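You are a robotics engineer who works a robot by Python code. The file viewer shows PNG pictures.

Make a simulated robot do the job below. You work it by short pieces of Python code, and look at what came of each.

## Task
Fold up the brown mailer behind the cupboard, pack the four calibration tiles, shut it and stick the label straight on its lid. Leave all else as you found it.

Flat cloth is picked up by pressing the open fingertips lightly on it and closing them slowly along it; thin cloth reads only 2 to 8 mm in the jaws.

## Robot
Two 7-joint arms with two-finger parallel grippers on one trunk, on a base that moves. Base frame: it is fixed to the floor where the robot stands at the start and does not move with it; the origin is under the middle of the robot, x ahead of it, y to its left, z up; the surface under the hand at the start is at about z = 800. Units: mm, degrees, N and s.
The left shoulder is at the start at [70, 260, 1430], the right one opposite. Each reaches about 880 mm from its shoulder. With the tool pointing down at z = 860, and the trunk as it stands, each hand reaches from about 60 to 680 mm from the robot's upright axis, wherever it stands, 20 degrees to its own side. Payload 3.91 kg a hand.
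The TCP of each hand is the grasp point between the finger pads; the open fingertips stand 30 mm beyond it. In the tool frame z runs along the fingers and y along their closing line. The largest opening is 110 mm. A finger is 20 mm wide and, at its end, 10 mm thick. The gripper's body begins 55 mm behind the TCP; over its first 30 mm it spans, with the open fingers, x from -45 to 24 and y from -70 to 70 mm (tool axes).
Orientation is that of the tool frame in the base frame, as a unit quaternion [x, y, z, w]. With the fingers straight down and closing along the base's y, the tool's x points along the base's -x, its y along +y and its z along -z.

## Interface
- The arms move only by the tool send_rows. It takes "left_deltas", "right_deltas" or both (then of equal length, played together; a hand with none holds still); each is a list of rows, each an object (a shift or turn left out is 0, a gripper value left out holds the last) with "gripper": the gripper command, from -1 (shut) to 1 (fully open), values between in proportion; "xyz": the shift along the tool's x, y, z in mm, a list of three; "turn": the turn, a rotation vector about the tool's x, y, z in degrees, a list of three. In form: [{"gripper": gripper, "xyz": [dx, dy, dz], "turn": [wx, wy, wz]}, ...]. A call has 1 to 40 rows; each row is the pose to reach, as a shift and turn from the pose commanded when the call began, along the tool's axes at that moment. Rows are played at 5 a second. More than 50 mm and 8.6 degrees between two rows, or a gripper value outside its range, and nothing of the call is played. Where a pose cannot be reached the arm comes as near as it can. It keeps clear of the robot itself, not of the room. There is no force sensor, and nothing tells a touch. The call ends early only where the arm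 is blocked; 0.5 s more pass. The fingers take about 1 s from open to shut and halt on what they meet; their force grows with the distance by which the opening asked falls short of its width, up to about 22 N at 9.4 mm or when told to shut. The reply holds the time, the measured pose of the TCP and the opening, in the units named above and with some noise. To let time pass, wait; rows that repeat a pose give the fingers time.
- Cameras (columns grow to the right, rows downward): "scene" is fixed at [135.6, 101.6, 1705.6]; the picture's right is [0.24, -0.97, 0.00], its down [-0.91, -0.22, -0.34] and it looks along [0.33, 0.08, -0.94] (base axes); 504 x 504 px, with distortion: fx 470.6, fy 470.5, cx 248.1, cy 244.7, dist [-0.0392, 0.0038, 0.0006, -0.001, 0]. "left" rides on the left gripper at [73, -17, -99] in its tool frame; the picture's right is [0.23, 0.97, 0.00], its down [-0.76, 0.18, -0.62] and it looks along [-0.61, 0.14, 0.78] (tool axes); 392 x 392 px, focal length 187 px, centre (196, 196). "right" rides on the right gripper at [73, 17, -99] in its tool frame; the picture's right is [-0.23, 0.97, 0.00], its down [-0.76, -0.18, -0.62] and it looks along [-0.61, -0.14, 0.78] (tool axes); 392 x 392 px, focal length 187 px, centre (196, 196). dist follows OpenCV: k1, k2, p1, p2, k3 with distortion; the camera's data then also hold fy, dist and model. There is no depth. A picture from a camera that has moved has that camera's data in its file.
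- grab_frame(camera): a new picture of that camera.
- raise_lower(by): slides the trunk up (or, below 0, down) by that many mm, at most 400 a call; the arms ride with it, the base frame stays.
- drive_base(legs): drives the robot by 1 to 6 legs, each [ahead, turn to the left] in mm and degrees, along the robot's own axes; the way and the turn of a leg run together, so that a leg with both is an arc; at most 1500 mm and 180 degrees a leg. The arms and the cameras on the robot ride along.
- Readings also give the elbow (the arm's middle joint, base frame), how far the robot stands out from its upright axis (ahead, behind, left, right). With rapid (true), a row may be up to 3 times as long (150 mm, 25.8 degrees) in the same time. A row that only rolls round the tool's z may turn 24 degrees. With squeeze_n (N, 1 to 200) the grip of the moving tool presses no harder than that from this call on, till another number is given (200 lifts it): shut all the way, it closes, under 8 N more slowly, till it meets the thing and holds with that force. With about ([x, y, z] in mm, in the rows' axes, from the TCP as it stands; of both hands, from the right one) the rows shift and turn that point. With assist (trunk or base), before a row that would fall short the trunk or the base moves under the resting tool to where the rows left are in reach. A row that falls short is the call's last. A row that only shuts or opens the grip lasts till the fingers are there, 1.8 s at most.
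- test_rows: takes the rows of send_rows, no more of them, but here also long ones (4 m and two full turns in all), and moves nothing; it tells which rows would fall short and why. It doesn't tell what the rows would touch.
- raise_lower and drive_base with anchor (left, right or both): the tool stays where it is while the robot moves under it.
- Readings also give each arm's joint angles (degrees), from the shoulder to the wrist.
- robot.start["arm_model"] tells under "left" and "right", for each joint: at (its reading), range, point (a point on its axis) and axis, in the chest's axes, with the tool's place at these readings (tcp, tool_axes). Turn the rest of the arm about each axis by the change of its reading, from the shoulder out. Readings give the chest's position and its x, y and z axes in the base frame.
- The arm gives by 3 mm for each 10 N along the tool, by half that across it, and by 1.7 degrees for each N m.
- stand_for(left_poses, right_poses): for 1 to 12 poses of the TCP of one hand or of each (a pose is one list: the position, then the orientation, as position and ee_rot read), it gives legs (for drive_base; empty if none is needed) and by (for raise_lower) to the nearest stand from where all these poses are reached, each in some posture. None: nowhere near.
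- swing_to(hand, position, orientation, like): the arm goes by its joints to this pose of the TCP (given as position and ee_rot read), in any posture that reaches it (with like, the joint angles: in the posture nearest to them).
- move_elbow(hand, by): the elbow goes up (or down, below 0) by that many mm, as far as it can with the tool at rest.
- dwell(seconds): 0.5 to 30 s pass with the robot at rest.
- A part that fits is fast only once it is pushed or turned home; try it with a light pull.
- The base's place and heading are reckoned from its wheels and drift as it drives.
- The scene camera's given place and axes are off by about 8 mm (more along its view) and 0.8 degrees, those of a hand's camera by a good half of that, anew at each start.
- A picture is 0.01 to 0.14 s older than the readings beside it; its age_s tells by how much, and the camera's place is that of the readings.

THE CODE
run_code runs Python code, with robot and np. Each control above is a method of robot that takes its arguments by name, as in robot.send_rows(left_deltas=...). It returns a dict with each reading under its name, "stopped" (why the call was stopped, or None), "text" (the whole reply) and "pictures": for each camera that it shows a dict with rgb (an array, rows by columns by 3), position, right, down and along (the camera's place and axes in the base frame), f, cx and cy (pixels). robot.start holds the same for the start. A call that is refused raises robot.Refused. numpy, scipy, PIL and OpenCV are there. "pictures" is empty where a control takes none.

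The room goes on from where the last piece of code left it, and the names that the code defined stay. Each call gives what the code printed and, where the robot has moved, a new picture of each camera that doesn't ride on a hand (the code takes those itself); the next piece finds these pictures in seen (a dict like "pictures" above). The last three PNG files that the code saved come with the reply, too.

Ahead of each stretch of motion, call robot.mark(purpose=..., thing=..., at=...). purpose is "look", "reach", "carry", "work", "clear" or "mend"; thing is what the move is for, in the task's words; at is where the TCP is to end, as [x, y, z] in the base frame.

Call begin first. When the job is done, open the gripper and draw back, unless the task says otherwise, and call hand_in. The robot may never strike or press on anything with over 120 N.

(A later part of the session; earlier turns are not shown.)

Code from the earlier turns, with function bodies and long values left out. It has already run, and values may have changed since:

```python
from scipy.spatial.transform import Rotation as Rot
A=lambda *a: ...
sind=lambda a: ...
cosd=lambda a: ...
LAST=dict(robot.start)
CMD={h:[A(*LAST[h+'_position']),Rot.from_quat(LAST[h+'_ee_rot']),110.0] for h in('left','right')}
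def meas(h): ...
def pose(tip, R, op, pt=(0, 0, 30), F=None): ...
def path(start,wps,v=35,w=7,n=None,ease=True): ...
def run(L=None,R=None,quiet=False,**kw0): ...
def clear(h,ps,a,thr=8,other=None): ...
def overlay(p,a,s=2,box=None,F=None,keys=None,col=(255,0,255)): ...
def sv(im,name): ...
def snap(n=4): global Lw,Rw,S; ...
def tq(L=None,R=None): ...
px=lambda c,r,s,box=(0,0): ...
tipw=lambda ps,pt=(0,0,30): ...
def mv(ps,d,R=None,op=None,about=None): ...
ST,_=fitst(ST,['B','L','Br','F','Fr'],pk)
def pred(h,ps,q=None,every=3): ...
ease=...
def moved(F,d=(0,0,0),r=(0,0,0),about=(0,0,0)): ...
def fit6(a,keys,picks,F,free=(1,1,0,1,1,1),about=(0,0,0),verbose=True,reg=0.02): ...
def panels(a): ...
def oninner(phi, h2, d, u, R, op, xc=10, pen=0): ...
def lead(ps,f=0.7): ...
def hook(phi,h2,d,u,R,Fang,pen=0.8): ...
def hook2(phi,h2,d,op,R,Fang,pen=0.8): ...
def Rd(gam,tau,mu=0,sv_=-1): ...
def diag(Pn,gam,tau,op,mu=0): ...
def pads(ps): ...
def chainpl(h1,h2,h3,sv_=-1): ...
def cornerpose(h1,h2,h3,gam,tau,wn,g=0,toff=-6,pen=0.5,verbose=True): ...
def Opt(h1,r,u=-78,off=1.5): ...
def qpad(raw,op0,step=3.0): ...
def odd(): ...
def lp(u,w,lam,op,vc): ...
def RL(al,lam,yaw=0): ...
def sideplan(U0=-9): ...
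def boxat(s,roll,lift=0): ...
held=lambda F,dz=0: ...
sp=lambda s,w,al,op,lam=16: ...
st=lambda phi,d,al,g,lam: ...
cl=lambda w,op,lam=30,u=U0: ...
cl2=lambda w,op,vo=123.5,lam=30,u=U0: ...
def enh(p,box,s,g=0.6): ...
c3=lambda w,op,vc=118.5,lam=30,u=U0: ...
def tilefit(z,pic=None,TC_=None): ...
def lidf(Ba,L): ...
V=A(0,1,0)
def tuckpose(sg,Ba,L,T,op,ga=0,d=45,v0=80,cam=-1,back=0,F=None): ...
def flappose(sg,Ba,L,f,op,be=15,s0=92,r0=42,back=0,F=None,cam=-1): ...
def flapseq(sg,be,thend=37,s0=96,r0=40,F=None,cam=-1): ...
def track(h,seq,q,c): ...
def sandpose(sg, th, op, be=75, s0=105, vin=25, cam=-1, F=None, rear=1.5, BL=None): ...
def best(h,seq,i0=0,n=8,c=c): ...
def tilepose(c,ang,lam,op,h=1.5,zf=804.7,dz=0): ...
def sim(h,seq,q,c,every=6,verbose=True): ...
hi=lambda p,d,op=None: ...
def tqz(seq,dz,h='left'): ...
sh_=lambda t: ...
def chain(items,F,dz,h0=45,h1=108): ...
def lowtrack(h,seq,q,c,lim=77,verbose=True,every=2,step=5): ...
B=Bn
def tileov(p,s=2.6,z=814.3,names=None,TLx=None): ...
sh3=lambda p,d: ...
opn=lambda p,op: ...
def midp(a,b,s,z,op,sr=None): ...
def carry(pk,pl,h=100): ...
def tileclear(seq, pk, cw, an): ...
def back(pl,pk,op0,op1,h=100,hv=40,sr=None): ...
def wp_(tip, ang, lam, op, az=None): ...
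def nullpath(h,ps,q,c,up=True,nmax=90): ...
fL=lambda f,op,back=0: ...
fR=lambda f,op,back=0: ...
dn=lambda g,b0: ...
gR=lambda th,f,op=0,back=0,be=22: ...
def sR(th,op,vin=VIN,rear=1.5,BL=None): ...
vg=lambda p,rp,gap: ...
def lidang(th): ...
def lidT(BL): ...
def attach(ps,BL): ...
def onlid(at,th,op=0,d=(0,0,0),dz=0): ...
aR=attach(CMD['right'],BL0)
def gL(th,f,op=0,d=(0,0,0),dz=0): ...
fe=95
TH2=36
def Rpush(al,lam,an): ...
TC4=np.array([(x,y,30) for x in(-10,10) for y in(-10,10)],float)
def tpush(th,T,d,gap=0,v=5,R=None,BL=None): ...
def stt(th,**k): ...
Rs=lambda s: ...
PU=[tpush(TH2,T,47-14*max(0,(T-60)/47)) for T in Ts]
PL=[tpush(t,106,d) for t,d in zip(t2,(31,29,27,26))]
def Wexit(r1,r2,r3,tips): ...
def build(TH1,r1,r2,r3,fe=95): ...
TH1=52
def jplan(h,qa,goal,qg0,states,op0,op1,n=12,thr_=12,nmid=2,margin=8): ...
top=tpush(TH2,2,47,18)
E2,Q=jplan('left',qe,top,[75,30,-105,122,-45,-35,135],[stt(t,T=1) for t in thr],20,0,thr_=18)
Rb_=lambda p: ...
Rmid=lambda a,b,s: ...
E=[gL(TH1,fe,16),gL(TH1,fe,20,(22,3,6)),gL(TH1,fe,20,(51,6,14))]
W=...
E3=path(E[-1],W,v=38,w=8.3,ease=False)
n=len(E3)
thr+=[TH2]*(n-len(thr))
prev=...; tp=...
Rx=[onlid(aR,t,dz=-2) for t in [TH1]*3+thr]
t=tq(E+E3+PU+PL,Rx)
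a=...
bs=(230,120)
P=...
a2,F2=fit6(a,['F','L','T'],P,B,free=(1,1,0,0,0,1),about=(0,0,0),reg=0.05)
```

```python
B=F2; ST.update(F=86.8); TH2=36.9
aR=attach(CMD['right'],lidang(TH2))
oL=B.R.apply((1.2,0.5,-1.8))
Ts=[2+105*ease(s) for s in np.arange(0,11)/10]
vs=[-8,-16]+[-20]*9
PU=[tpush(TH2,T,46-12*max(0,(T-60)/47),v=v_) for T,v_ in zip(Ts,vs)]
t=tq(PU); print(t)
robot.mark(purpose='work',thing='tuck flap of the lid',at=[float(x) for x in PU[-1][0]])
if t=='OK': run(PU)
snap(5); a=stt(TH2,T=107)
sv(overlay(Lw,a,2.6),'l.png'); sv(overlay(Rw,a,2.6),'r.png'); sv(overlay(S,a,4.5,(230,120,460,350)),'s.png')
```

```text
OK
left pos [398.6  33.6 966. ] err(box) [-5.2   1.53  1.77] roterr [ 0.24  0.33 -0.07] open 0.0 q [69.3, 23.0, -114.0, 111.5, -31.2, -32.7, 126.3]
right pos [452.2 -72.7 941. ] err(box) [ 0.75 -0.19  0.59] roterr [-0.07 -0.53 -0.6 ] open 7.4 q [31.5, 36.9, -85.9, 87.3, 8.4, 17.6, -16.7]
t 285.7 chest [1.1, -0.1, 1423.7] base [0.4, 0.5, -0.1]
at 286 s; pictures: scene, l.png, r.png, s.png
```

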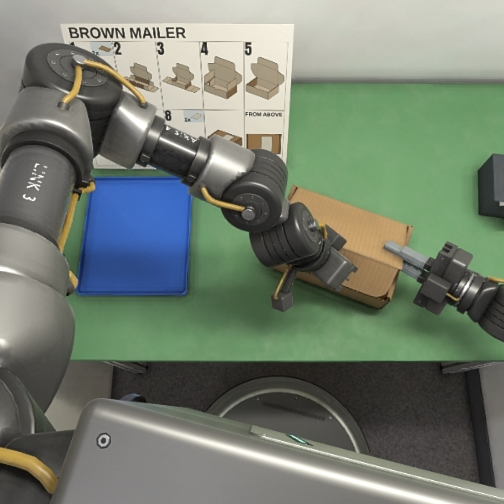

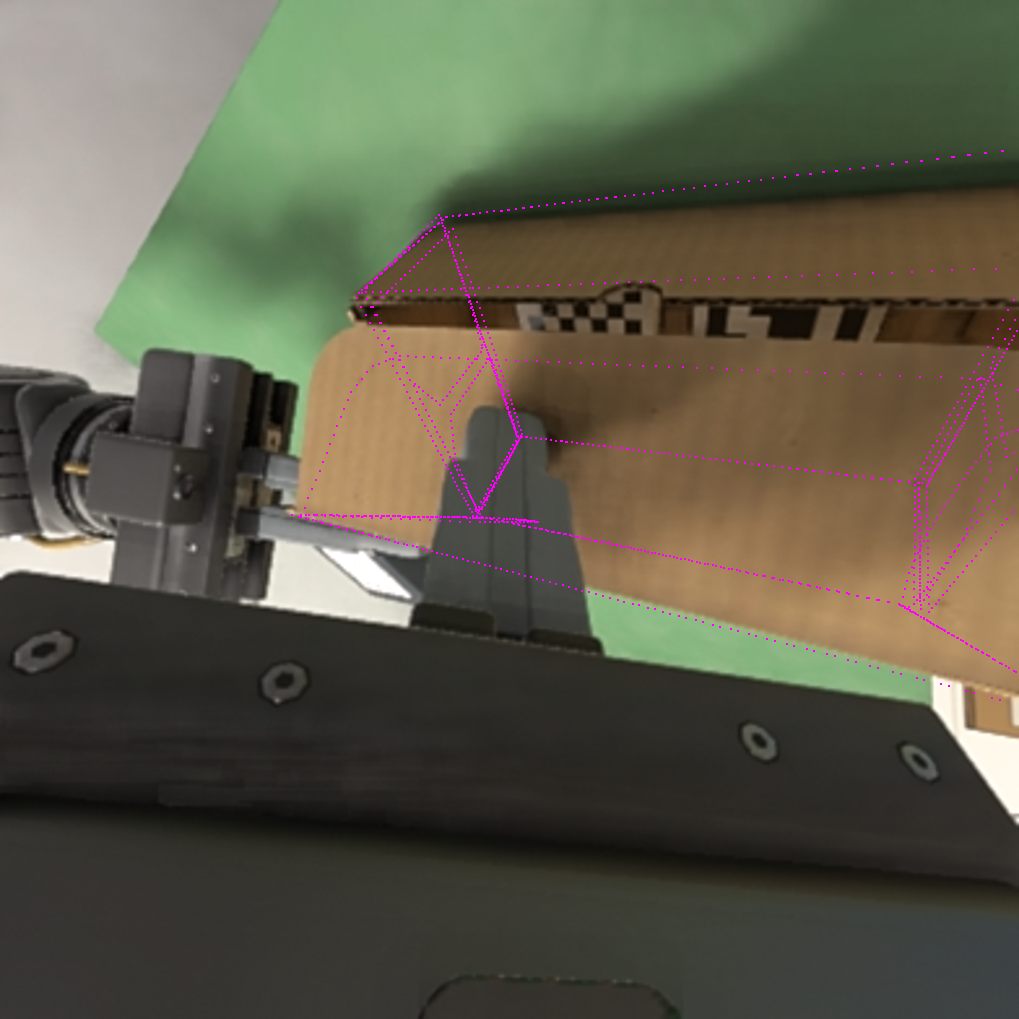

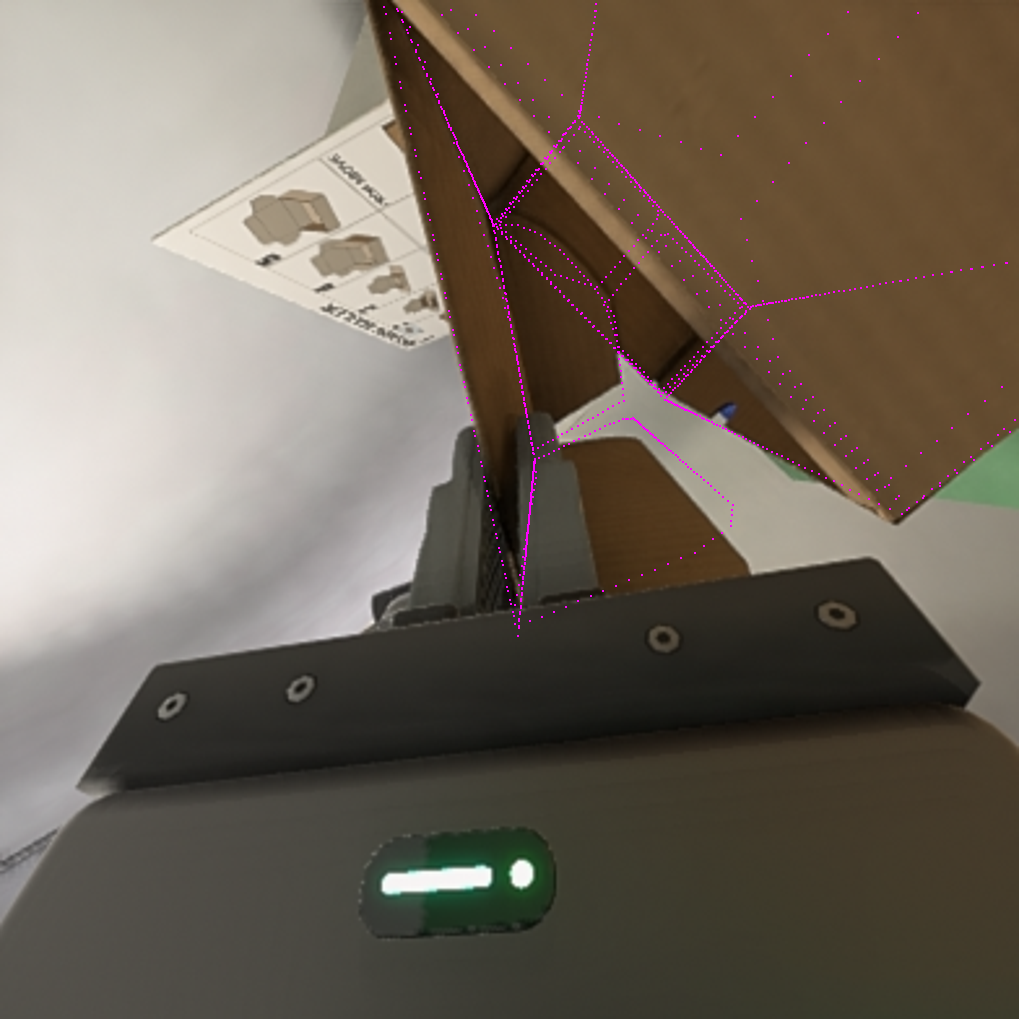

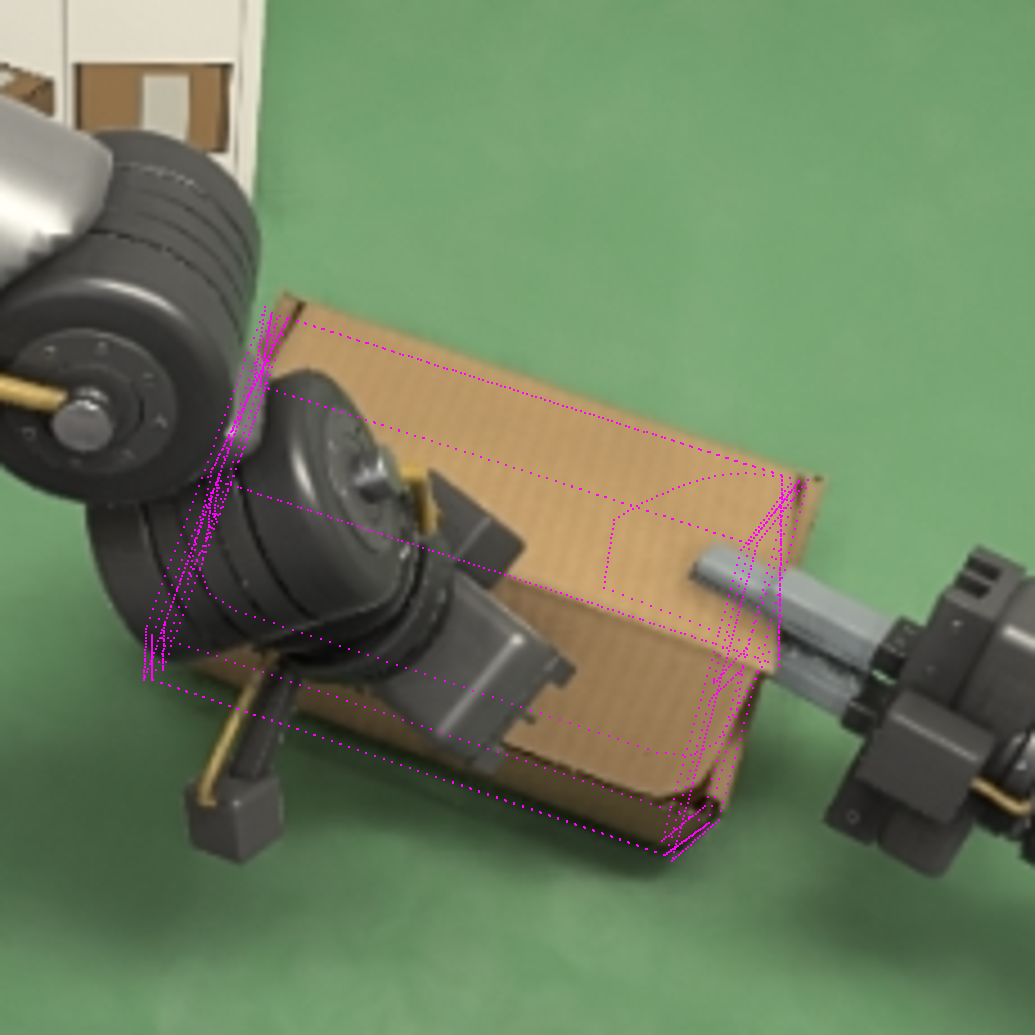

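```python
P=[(Lw,px(354,301,2.6),'F',1),(Lw,px(500,301,2.6),'F',(1,2)),(Lw,px(950,302,2.6),'F',(1,2)),(Lw,px(800,201,2.6),'F',(0,3)),(Lw,px(500,222,2.6),'F',(0,3)),
   (Lw,px(420,328,2.6),'T',(3,4)),(Lw,px(900,345,2.6),'T',(3,4)),(Lw,px(800,645,2.6),'L',(1,2)),(Lw,px(350,527,2.6),'L',(1,2)),
   (S,px(802,477,4.5,bs),'L',0),(S,px(303,303,4.5,bs),'L',3),(S,px(600,612,4.5,bs),'L',(1,2)),(S,px(774,672,4.5,bs),'L',1),(S,px(570,768,4.5,bs),'T',(3,4)),(S,px(600,792,4.5,bs),'F',(1,2)),
   (Rw,px(621,383,2.6),'Ll',7),(Rw,px(895,522,2.6),'F',1),(Rw,px(700,513,2.6),'T',(3,4))]
a.update(T=92)
a2,F2=fit6(a,['F','L','T'],P,B,free=(1,1,0,0,0,1),about=(0,0,0),reg=0.05)
sv(overlay(Lw,a2,2.6,F=F2),'l.png'); sv(overlay(Rw,a2,2.6,F=F2),'r.png'); sv(overlay(S,a2,4.5,(230,120,460,350),F2),'s.png')
p,R=meas('left'); print([F2.b(p+R.apply(k)).round(1) for k in TC4])
Pn=panels(a2); print(Pn['T'][[0,3]].round(1),Pn['F'][1].round(1))
```

```text
{'F': 85.6, 'L': 54.6, 'T': 84.2} d [ 7.15 -5.26  0.    0.    0.   -1.73] res [ 1.2 -1.7 -1.1 -0.3 -0.4 -0.5 -0.9 -0.5 -0.2 -1.7 -0.2 -0.9  1.8 -0.1  1.9  2.  -0.7  0.6  2.8 -1.5  1.4  1.3 -2.4  0.3]
[array([-74.7, -26.5, 143.6]), array([-65.7,  -9.8, 137.2]), array([-92. , -20.2, 135.8]), array([-83. ,  -3.5, 129.5])]
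[[ -46.2 -105.   160.2]
 [ -92.4  -87.   106.9]] [ -82.2 -117.5   74. ]
at 286 s; pictures: l.png, r.png, s.png
```

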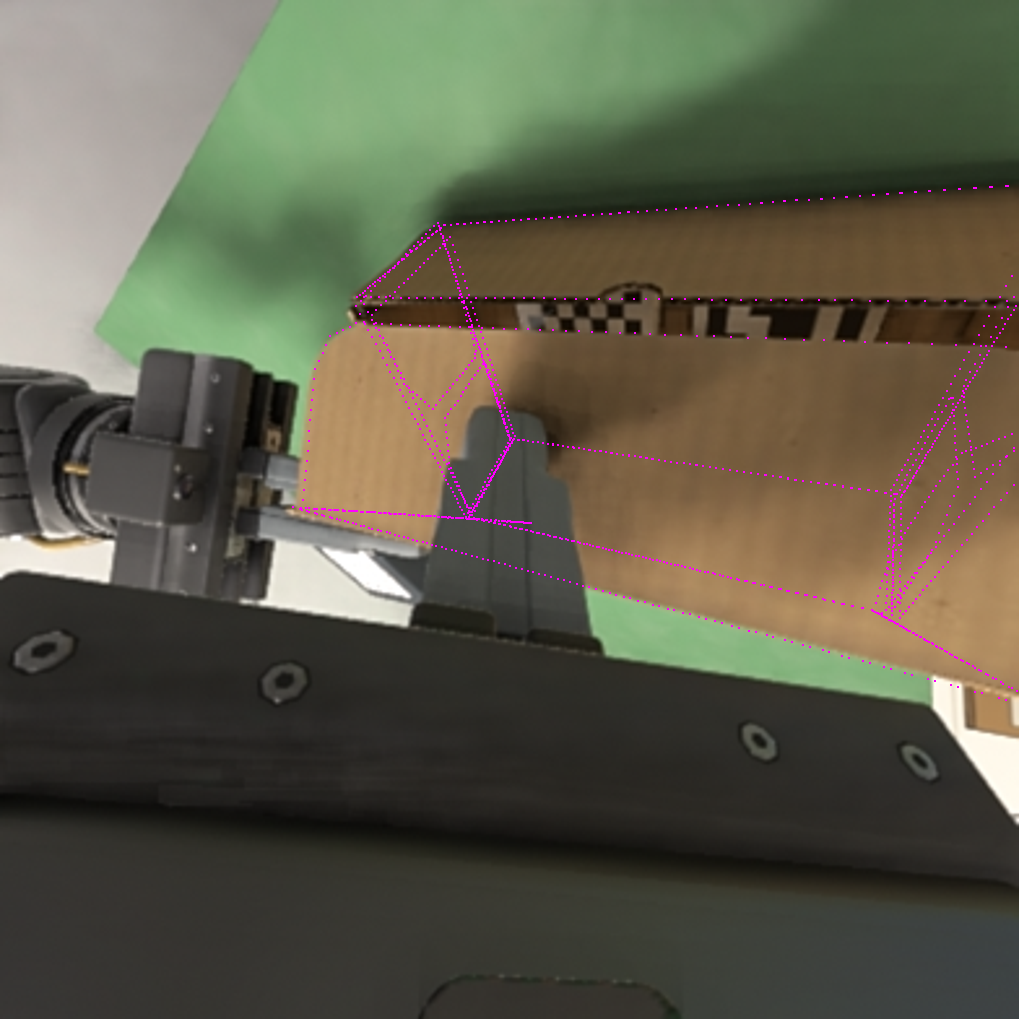

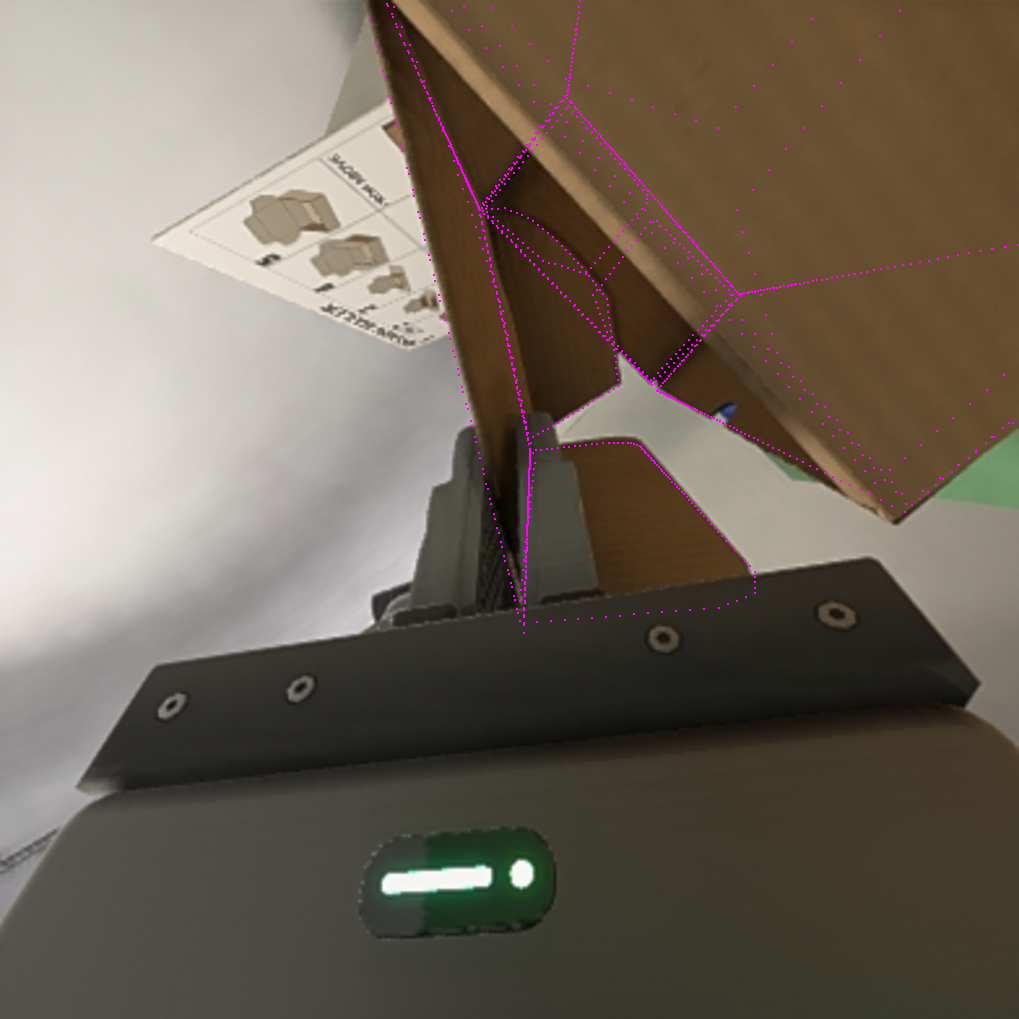

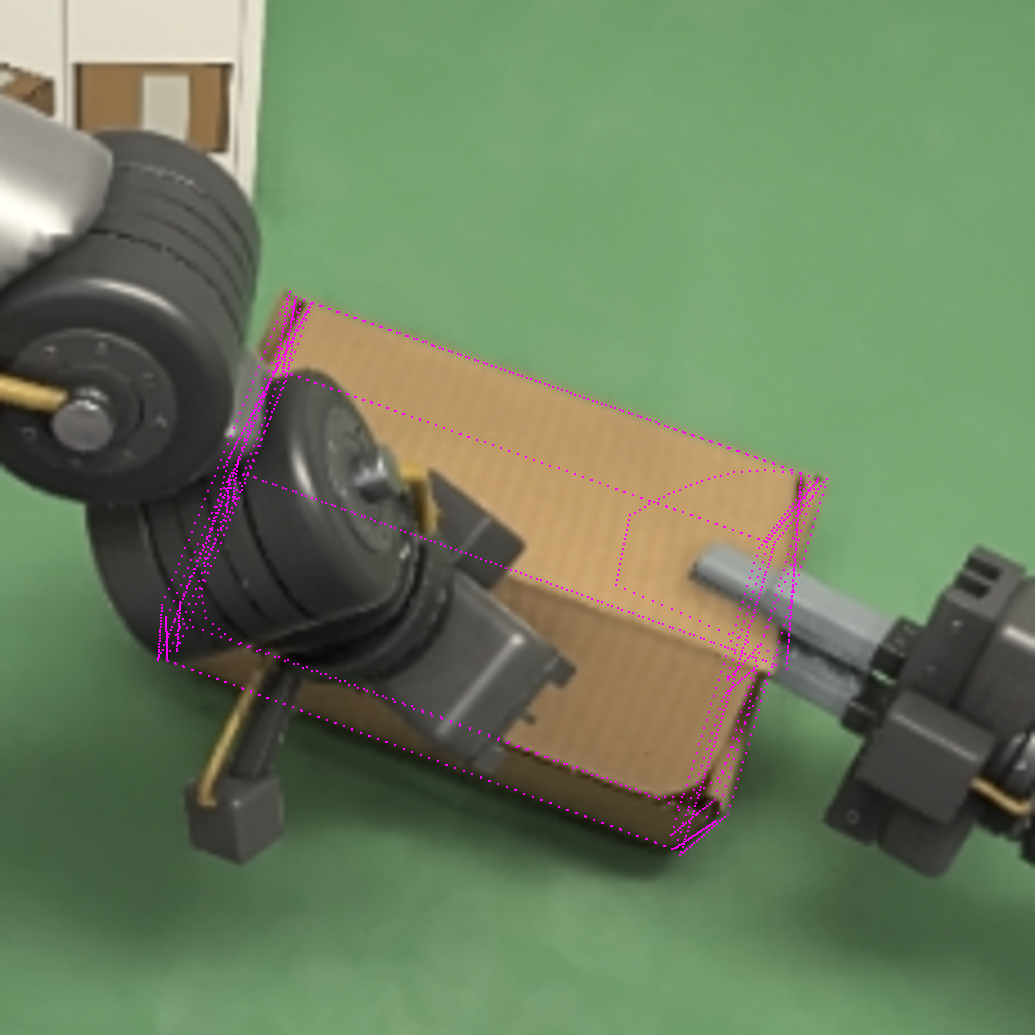

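```python
RPw=CMD['left'][1]
B=F2; ST.update(F=86); TH2=35.2
aR=attach(CMD['right'],lidang(TH2)); RP=B.R.inv()*RPw
oL=B.R.apply((3.5,-1,-1.8))
def tp2(th,T,d,v,gap=0):
    H,es,er=lidf(*lidang(th)); et=es*cosd(T)+er*sind(T); n=es*sind(T)-er*cosd(T)
    return sh3(pose(H+149.5*es+d*et+v*V+(1.5+gap)*n,RP,0,pt=TC4[1]),oL)
PU=[tp2(TH2,T,d,v) for T,d,v in((85,36,-18),(88,44,-32),(93,50,-46),(99,53,-56),(104,53,-60),(106,53,-61))]
print(B.b(tipw(CMD['left'],TC4[1])).round(1),[B.b(tipw(p_,TC4[1])).round(0) for p_ in PU])
t2=[32,28,25,22,20]; PL=[tp2(t,106,d,-61) for t,d in zip(t2,(52,49,45,38,32))]; Rl=[onlid(aR,t) for t in t2]
print([clear('left',p_,stt(t,T=106),7,r_) for p_,t,r_ in zip(PL,t2,Rl)])
t=tq(PU+PL,[CMD['right']]*6+Rl); print(t)
if t=='OK': run(PU)
snap(5); a=stt(TH2,T=106)
sv(overlay(Lw,a,2.6),'l.png'); sv(overlay(Rw,a,2.6),'r.png'); sv(overlay(S,a,4.5,(230,120,460,350)),'s.png')
```

```text
[-60.3 -11.3 135.6] [array([-67., -19., 132.]), array([-70., -33., 124.]), array([-70., -47., 117.]), array([-67., -57., 112.]), array([-63., -61., 110.]), array([-61., -62., 109.])]
[['f+/T 1', 'f-/T 4', 'body/L 5', 'body/T 5'], ['f+/T 1', 'f-/T 4', 'k+/T 6', 'body/L 5', 'body/T 5'], ['f+/T 1', 'f-/T 4', 'k+/T 5', 'body/L 7', 'body/T 7'], ['f+/T 1', 'f-/T 4', 'k+/T 4'], ['f+/T 1', 'f-/T 4', 'k+/L 6', 'k+/T 4']]
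OK
left pos [393.4 -16.6 940.2] err(box) [-2.73  1.67  2.57] roterr [0.43 0.37 0.21] open 0.0 q [65.2, 15.2, -113.7, 104.2, -30.7, -34.3, 126.7]
right pos [452.4 -73.3 943.3] err(box) [ 1.03 -0.74  2.89] roterr [ 0.11 -0.47 -0.39] open 7.1 q [31.5, 36.9, -85.9, 87.1, 8.3, 18.1, -16.5]
t 287.2 chest [-0.3, -0.8, 1423.4] base [0.4, 0.5, -0.1]
at 287 s; pictures: scene, l.png, r.png, s.png
```

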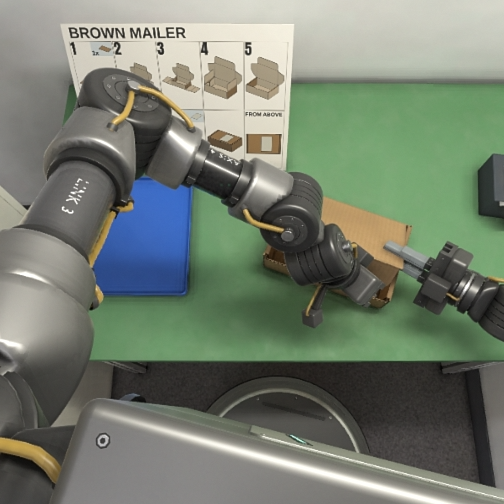

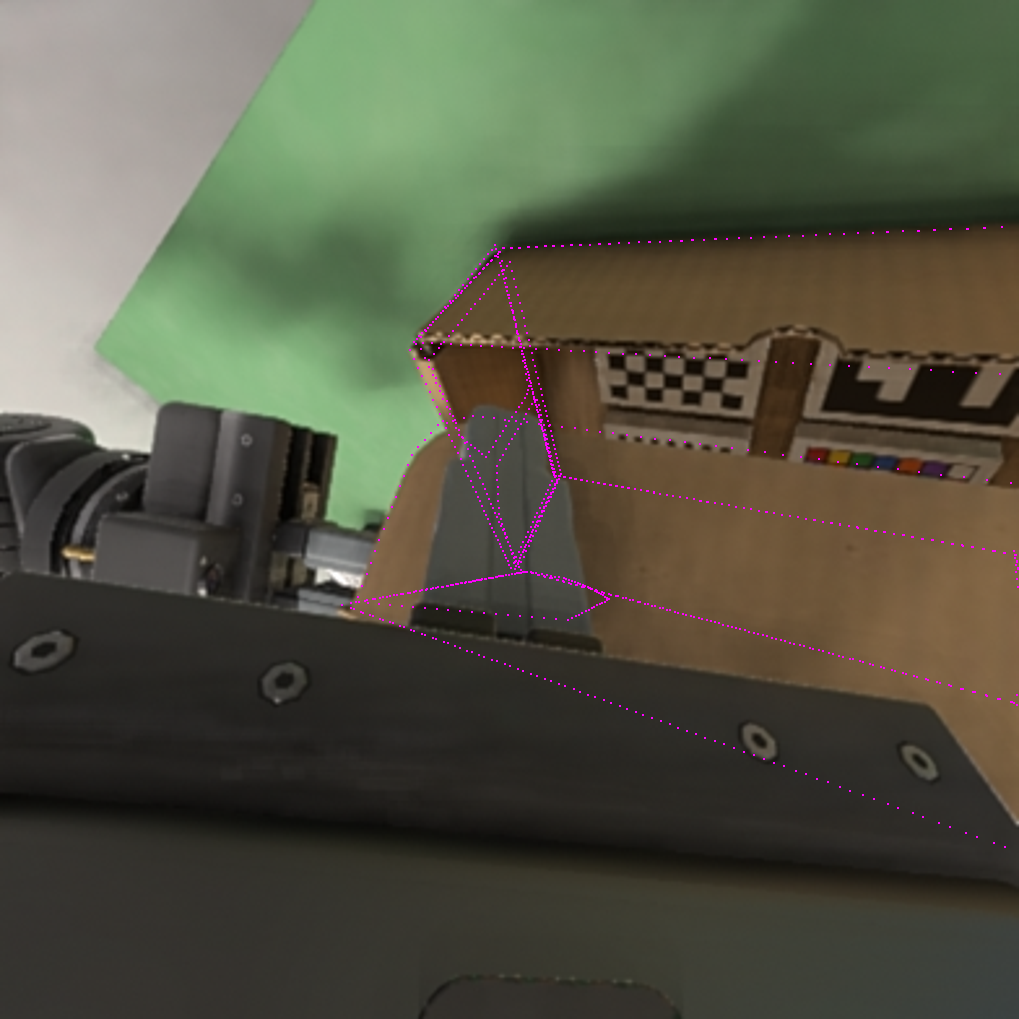

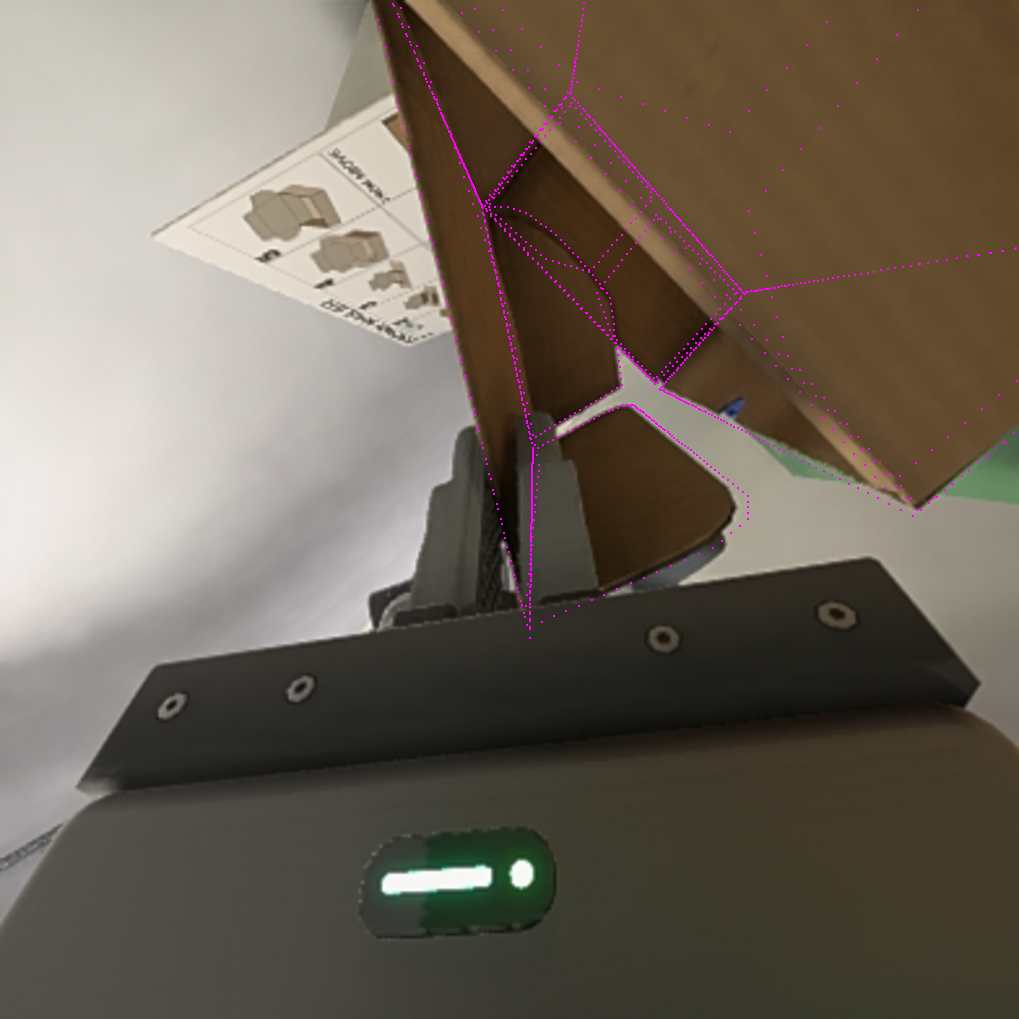

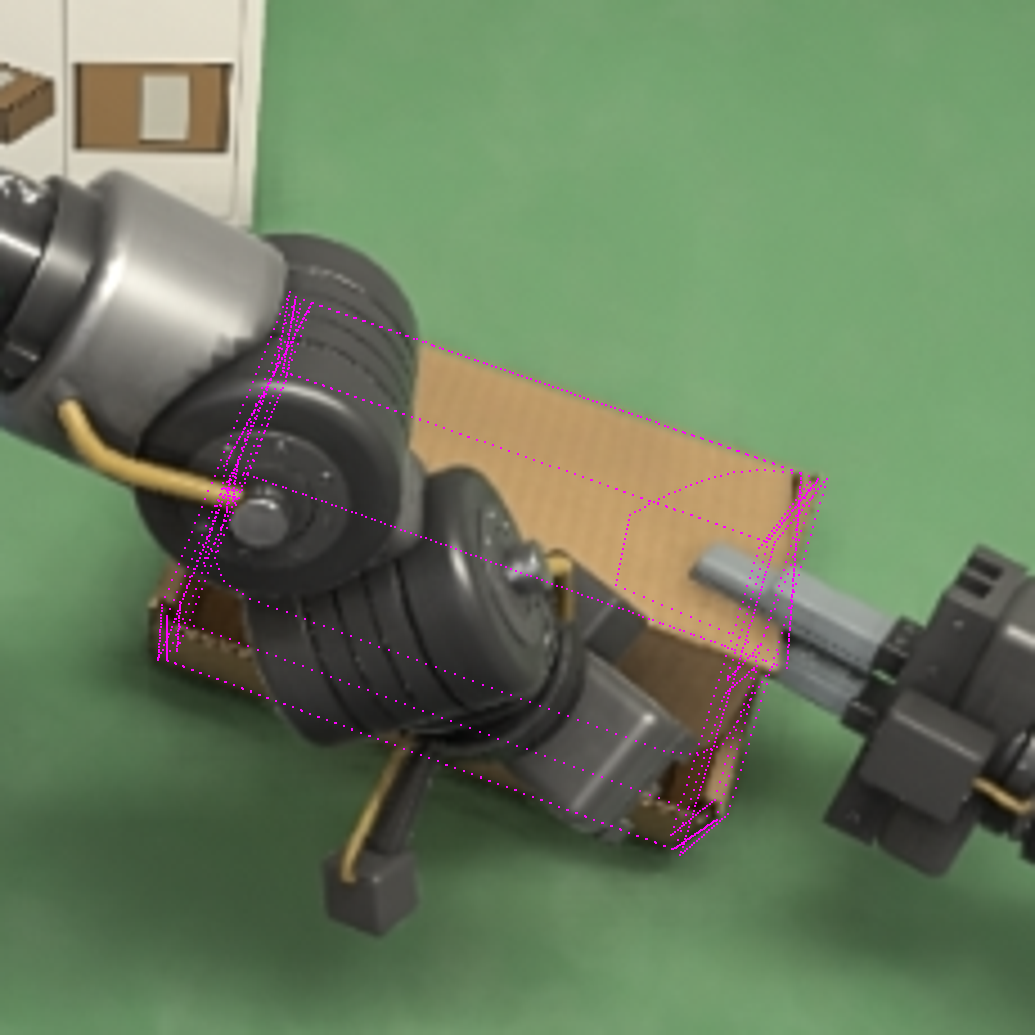

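```python
robot.mark(purpose='work',thing='lid of the brown mailer',at=[float(x) for x in Rl[-1][0]])
t=tq(PL,Rl); print(t)
if t=='OK': run(PL,Rl)
snap(5); a=stt(20,T=106)
sv(overlay(Lw,a,2.6),'l.png'); sv(overlay(Rw,a,2.6),'r.png'); sv(overlay(S,a,4.5,(230,120,460,350)),'s.png')
```

```text
OK
left pos [388.5 -16.8 920.5] err(box) [-4.36  0.83  0.17] roterr [ 0.52  0.65 -0.08] open 0.0 q [62.8, 14.9, -114.3, 101.5, -28.3, -33.8, 123.5]
right pos [440.  -68.8 918. ] err(box) [1.26 2.1  4.78] roterr [ 0.51 -0.06 -0.25] open 7.5 q [27.6, 33.7, -87.4, 80.8, 16.3, 23.8, -31.1]
t 288.8 chest [-0.2, -0.7, 1423.4] base [0.4, 0.5, -0.1]
at 289 s; pictures: scene, l.png, r.png, s.png
```

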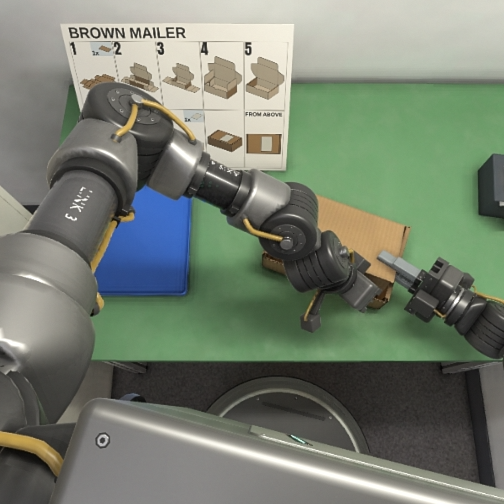

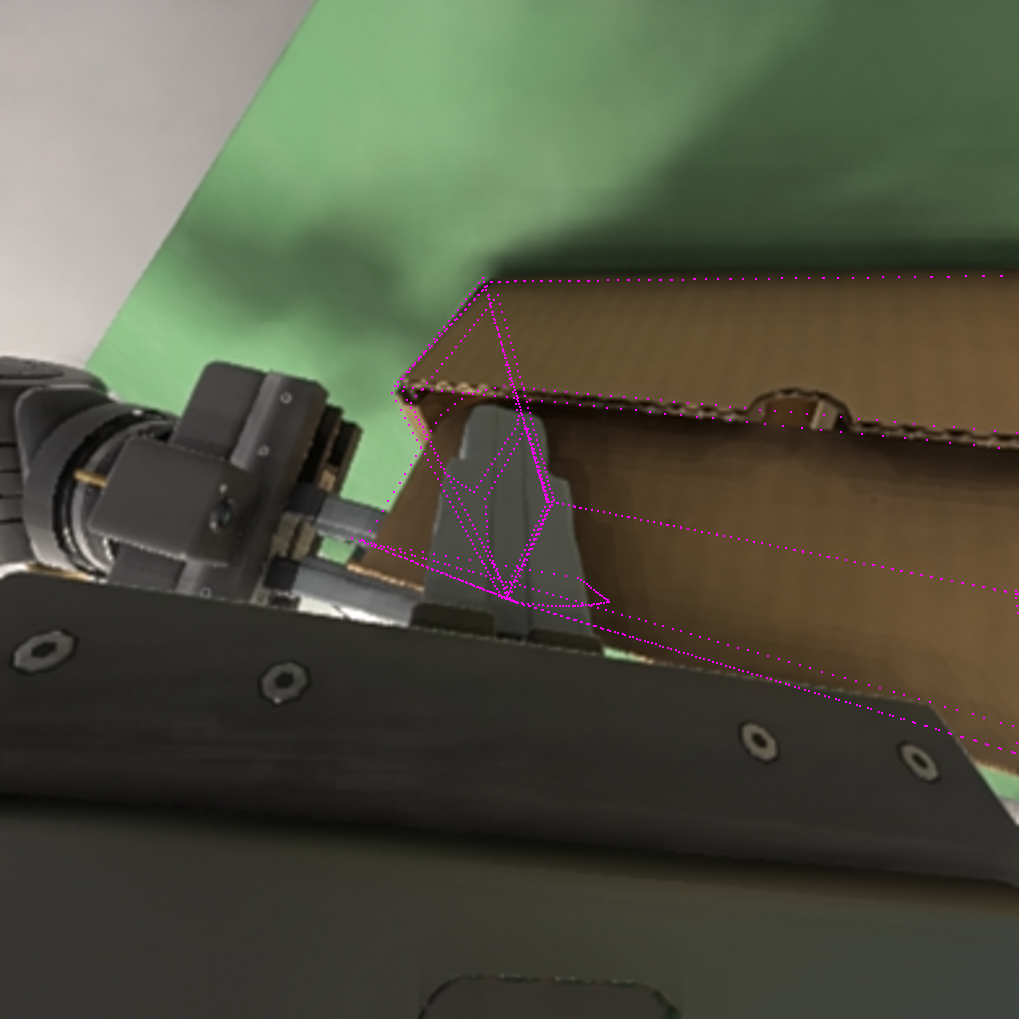

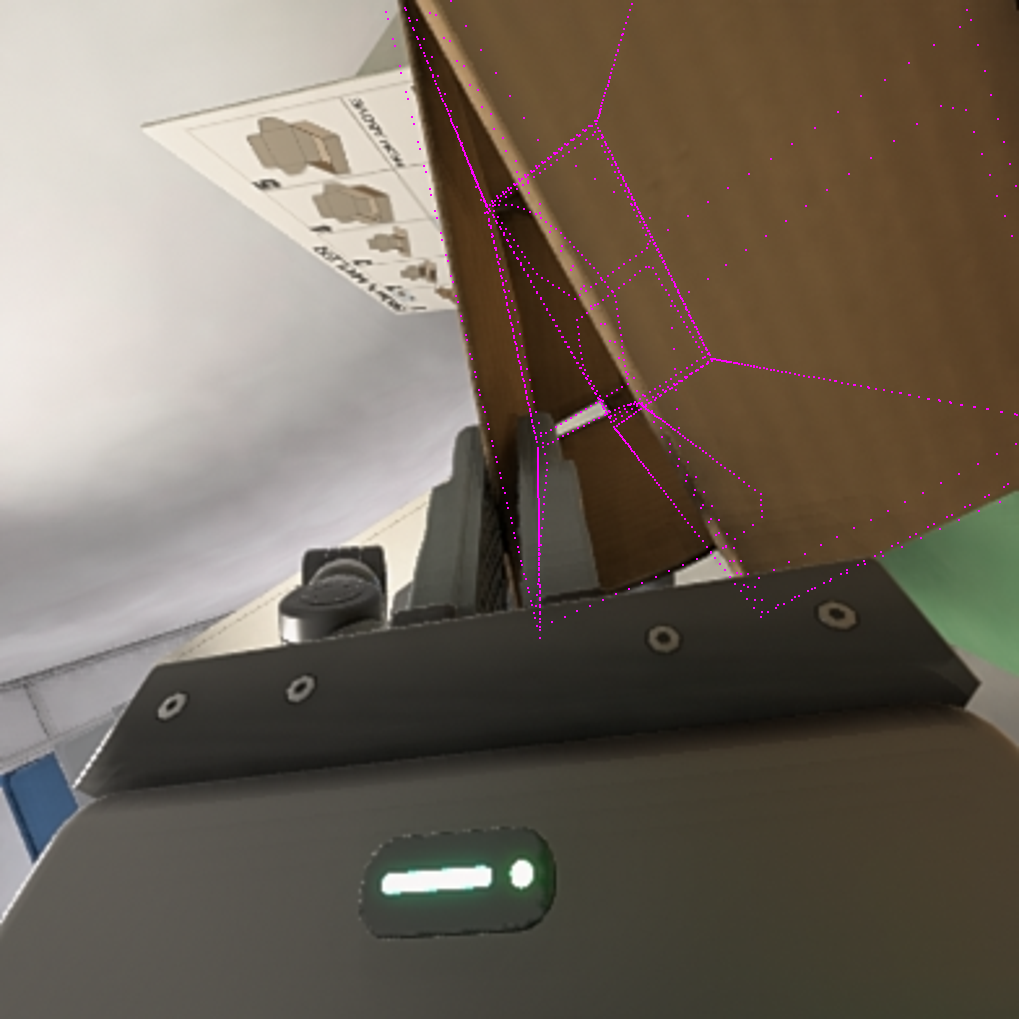

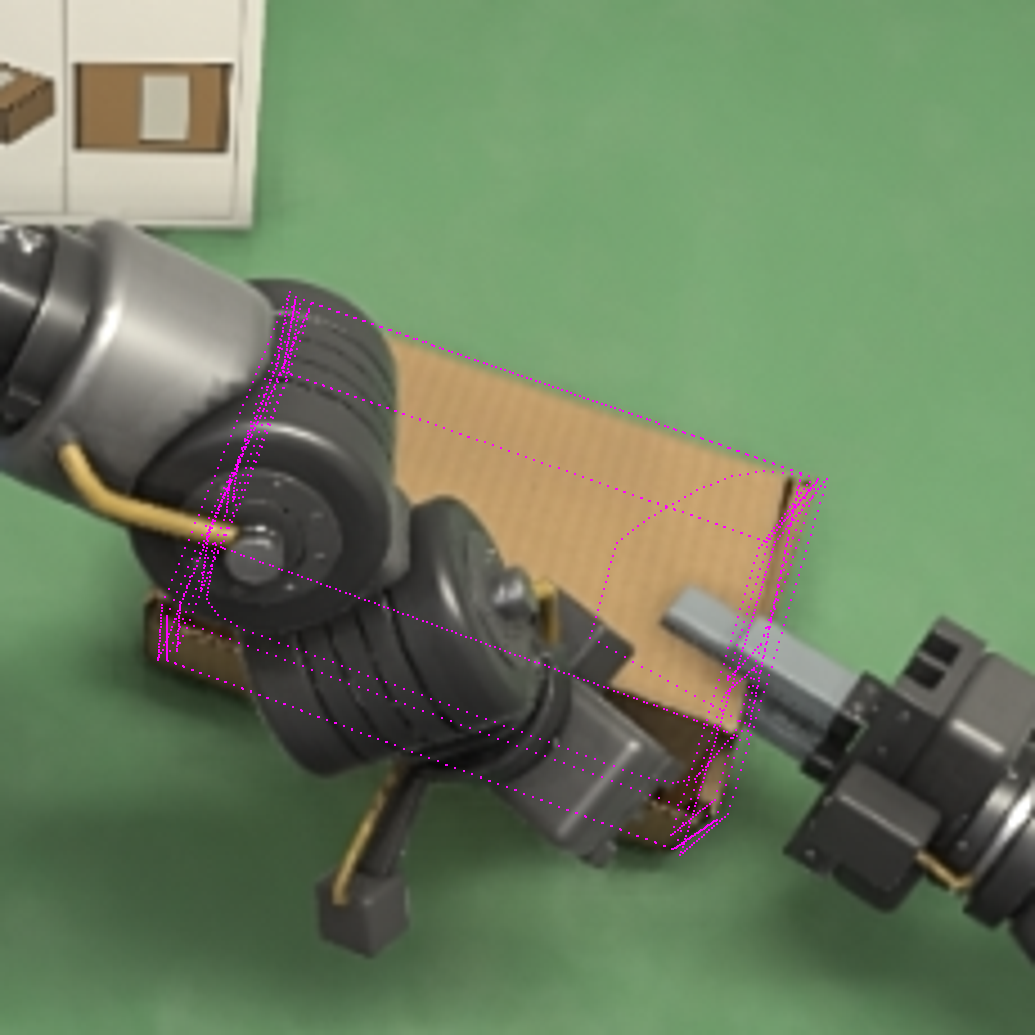

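```python
B=moved(B,(-1.5,4.5,0),(0,0,0.4))
oL=B.R.apply((2.5,-1,-1.5))
RP2=Rpush(18,10,150)
def onTop(th,s,v,gap=0,R=None):
    R=R or RP2; H,es,er=lidf(*lidang(th)); h=R.apply(TC4-A(0,0,30))@(-er); k=TC4[np.argmin(h)]
    return sh3(pose(H+s*es+v*V-(1.5+gap)*er,R,0,pt=k),oL)
l0=CMD['left']
W=[mv(l0,(-9,2,10)),mv(l0,(-8,12,44)),onTop(22,140,-22,20),onTop(22,136,-12,1)]
Lp=path(l0,W,v=30,w=6)
for p_ in Lp: print(B.b(tipw(p_,(0,0,30))).round(),clear('left',p_,stt(22.5,T=101),8,CMD['right']))
dn_=[onTop(t,136,-8) for t in(16,10,5,1,-2)]
print(tq(Lp+dn_)); pred('left',Lp+dn_)
r0_=CMD['right']; zt=r0_[1].apply((0,0,1))
RX=[[r0_[0]+A(0,0,4)-zt*d,r0_[1],op] for d,op in((0,15),(8,15),(22,15),(40,15),(62,15))]
print([clear('right',p_,stt(21,T=101,Lr=100),8) for p_ in RX],tq(None,RX))
```

```text
[-86. -68. 105.] ['f+/T 7']
[-85. -61. 131.] []
[-72. -49. 141.] []
[-41. -31. 145.] []
[-30. -17. 145.] []
[-33.  -9. 127.] ['f+/L 1', 'f-/L 2']
OK
   0 [  64.   16. -113.  105.  -29.  -36.  124.] [ 396.  338. 1247.] 0.0
   3 [  73.   16. -110.  104.  -45.  -27.  132.] [ 421.  336. 1303.] 0.0
   6 [  70.   15. -111.  101.  -46.  -28.  129.] [ 416.  330. 1285.] 0.0
   9 [  65.   15. -111.   96.  -42.  -29.  123.] [ 403.  330. 1257.] 0.0
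   10 [  64.   15. -111.   95.  -41.  -29.  122.] [ 401.  329. 1251.] 0.0
  min cupboard gap 257 max err 0.0
[['f+/Lr -5', 'f-/L 5', 'f-/Lr 6', 'k+/Lr -5', 'k-/L 6', 'k-/Lr 6'], ['f+/Lr -5', 'f-/L 5', 'f-/Lr 6', 'k+/Lr -1', 'k-/L 6', 'k-/Lr 6'], ['f+/Lr -5', 'f-/L 5', 'f-/Lr 6'], ['f+/Lr 2', 'f-/L 6', 'f-/Lr 6'], []] OK
at 289 s; pictures: scene
```

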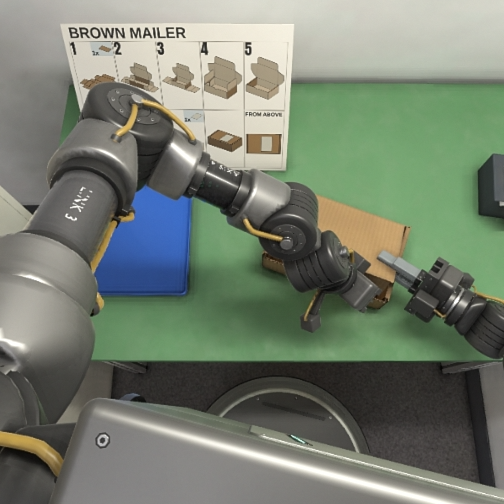

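```python
robot.mark(purpose='reach',thing='lid of the brown mailer',at=[float(x) for x in Lp[-1][0]])
if run(Lp):
    robot.mark(purpose='clear',thing='right edge of the lid',at=[float(x) for x in RX[-1][0]])
    run(None,RX)
snap(5); a=stt(22,T=100,Lr=100)
sv(overlay(Lw,a,2.6),'l.png'); sv(overlay(Rw,None,2.6),'r.png'); sv(overlay(S,a,4.5,(230,120,460,350)),'s.png')
```

```text
left pos [444.1  34.6 957.4] err(box) [-0.99  0.82 -1.21] roterr [-0.02  0.14  0.07] open 0.0 q [74.4, 15.6, -114.5, 100.8, -42.9, -23.9, 130.5]
right pos [437.5 -69.3 917.8] err(box) [-1.15  1.29  4.58] roterr [0.67 0.02 0.14] open 7.5 q [27.6, 33.7, -87.6, 80.9, 16.2, 23.9, -31.3]
t 290.8 chest [-0.4, 0.2, 1422.1] base [0.4, 0.5, -0.1]
left pos [444.6  33.4 960.8] err(box) [-0.34 -0.31  2.19] roterr [-0.02  0.14  0.07] open 0.0 q [74.3, 15.6, -114.5, 100.8, -42.7, -23.9, 130.3]
right pos [ 413.7 -125.6  927.5] err(box) [-0.36  1.39  1.99] roterr [ 0.18 -0.27 -0.11] open 15.5 q [26.3, 42.0, -89.0, 86.5, 18.4, 26.3, -31.3]
t 292.3 chest [0.3, -0.2, 1424.5] base [0.4, 0.5, -0.1]
at 292 s; pictures: scene, l.png, r.png, s.png
```

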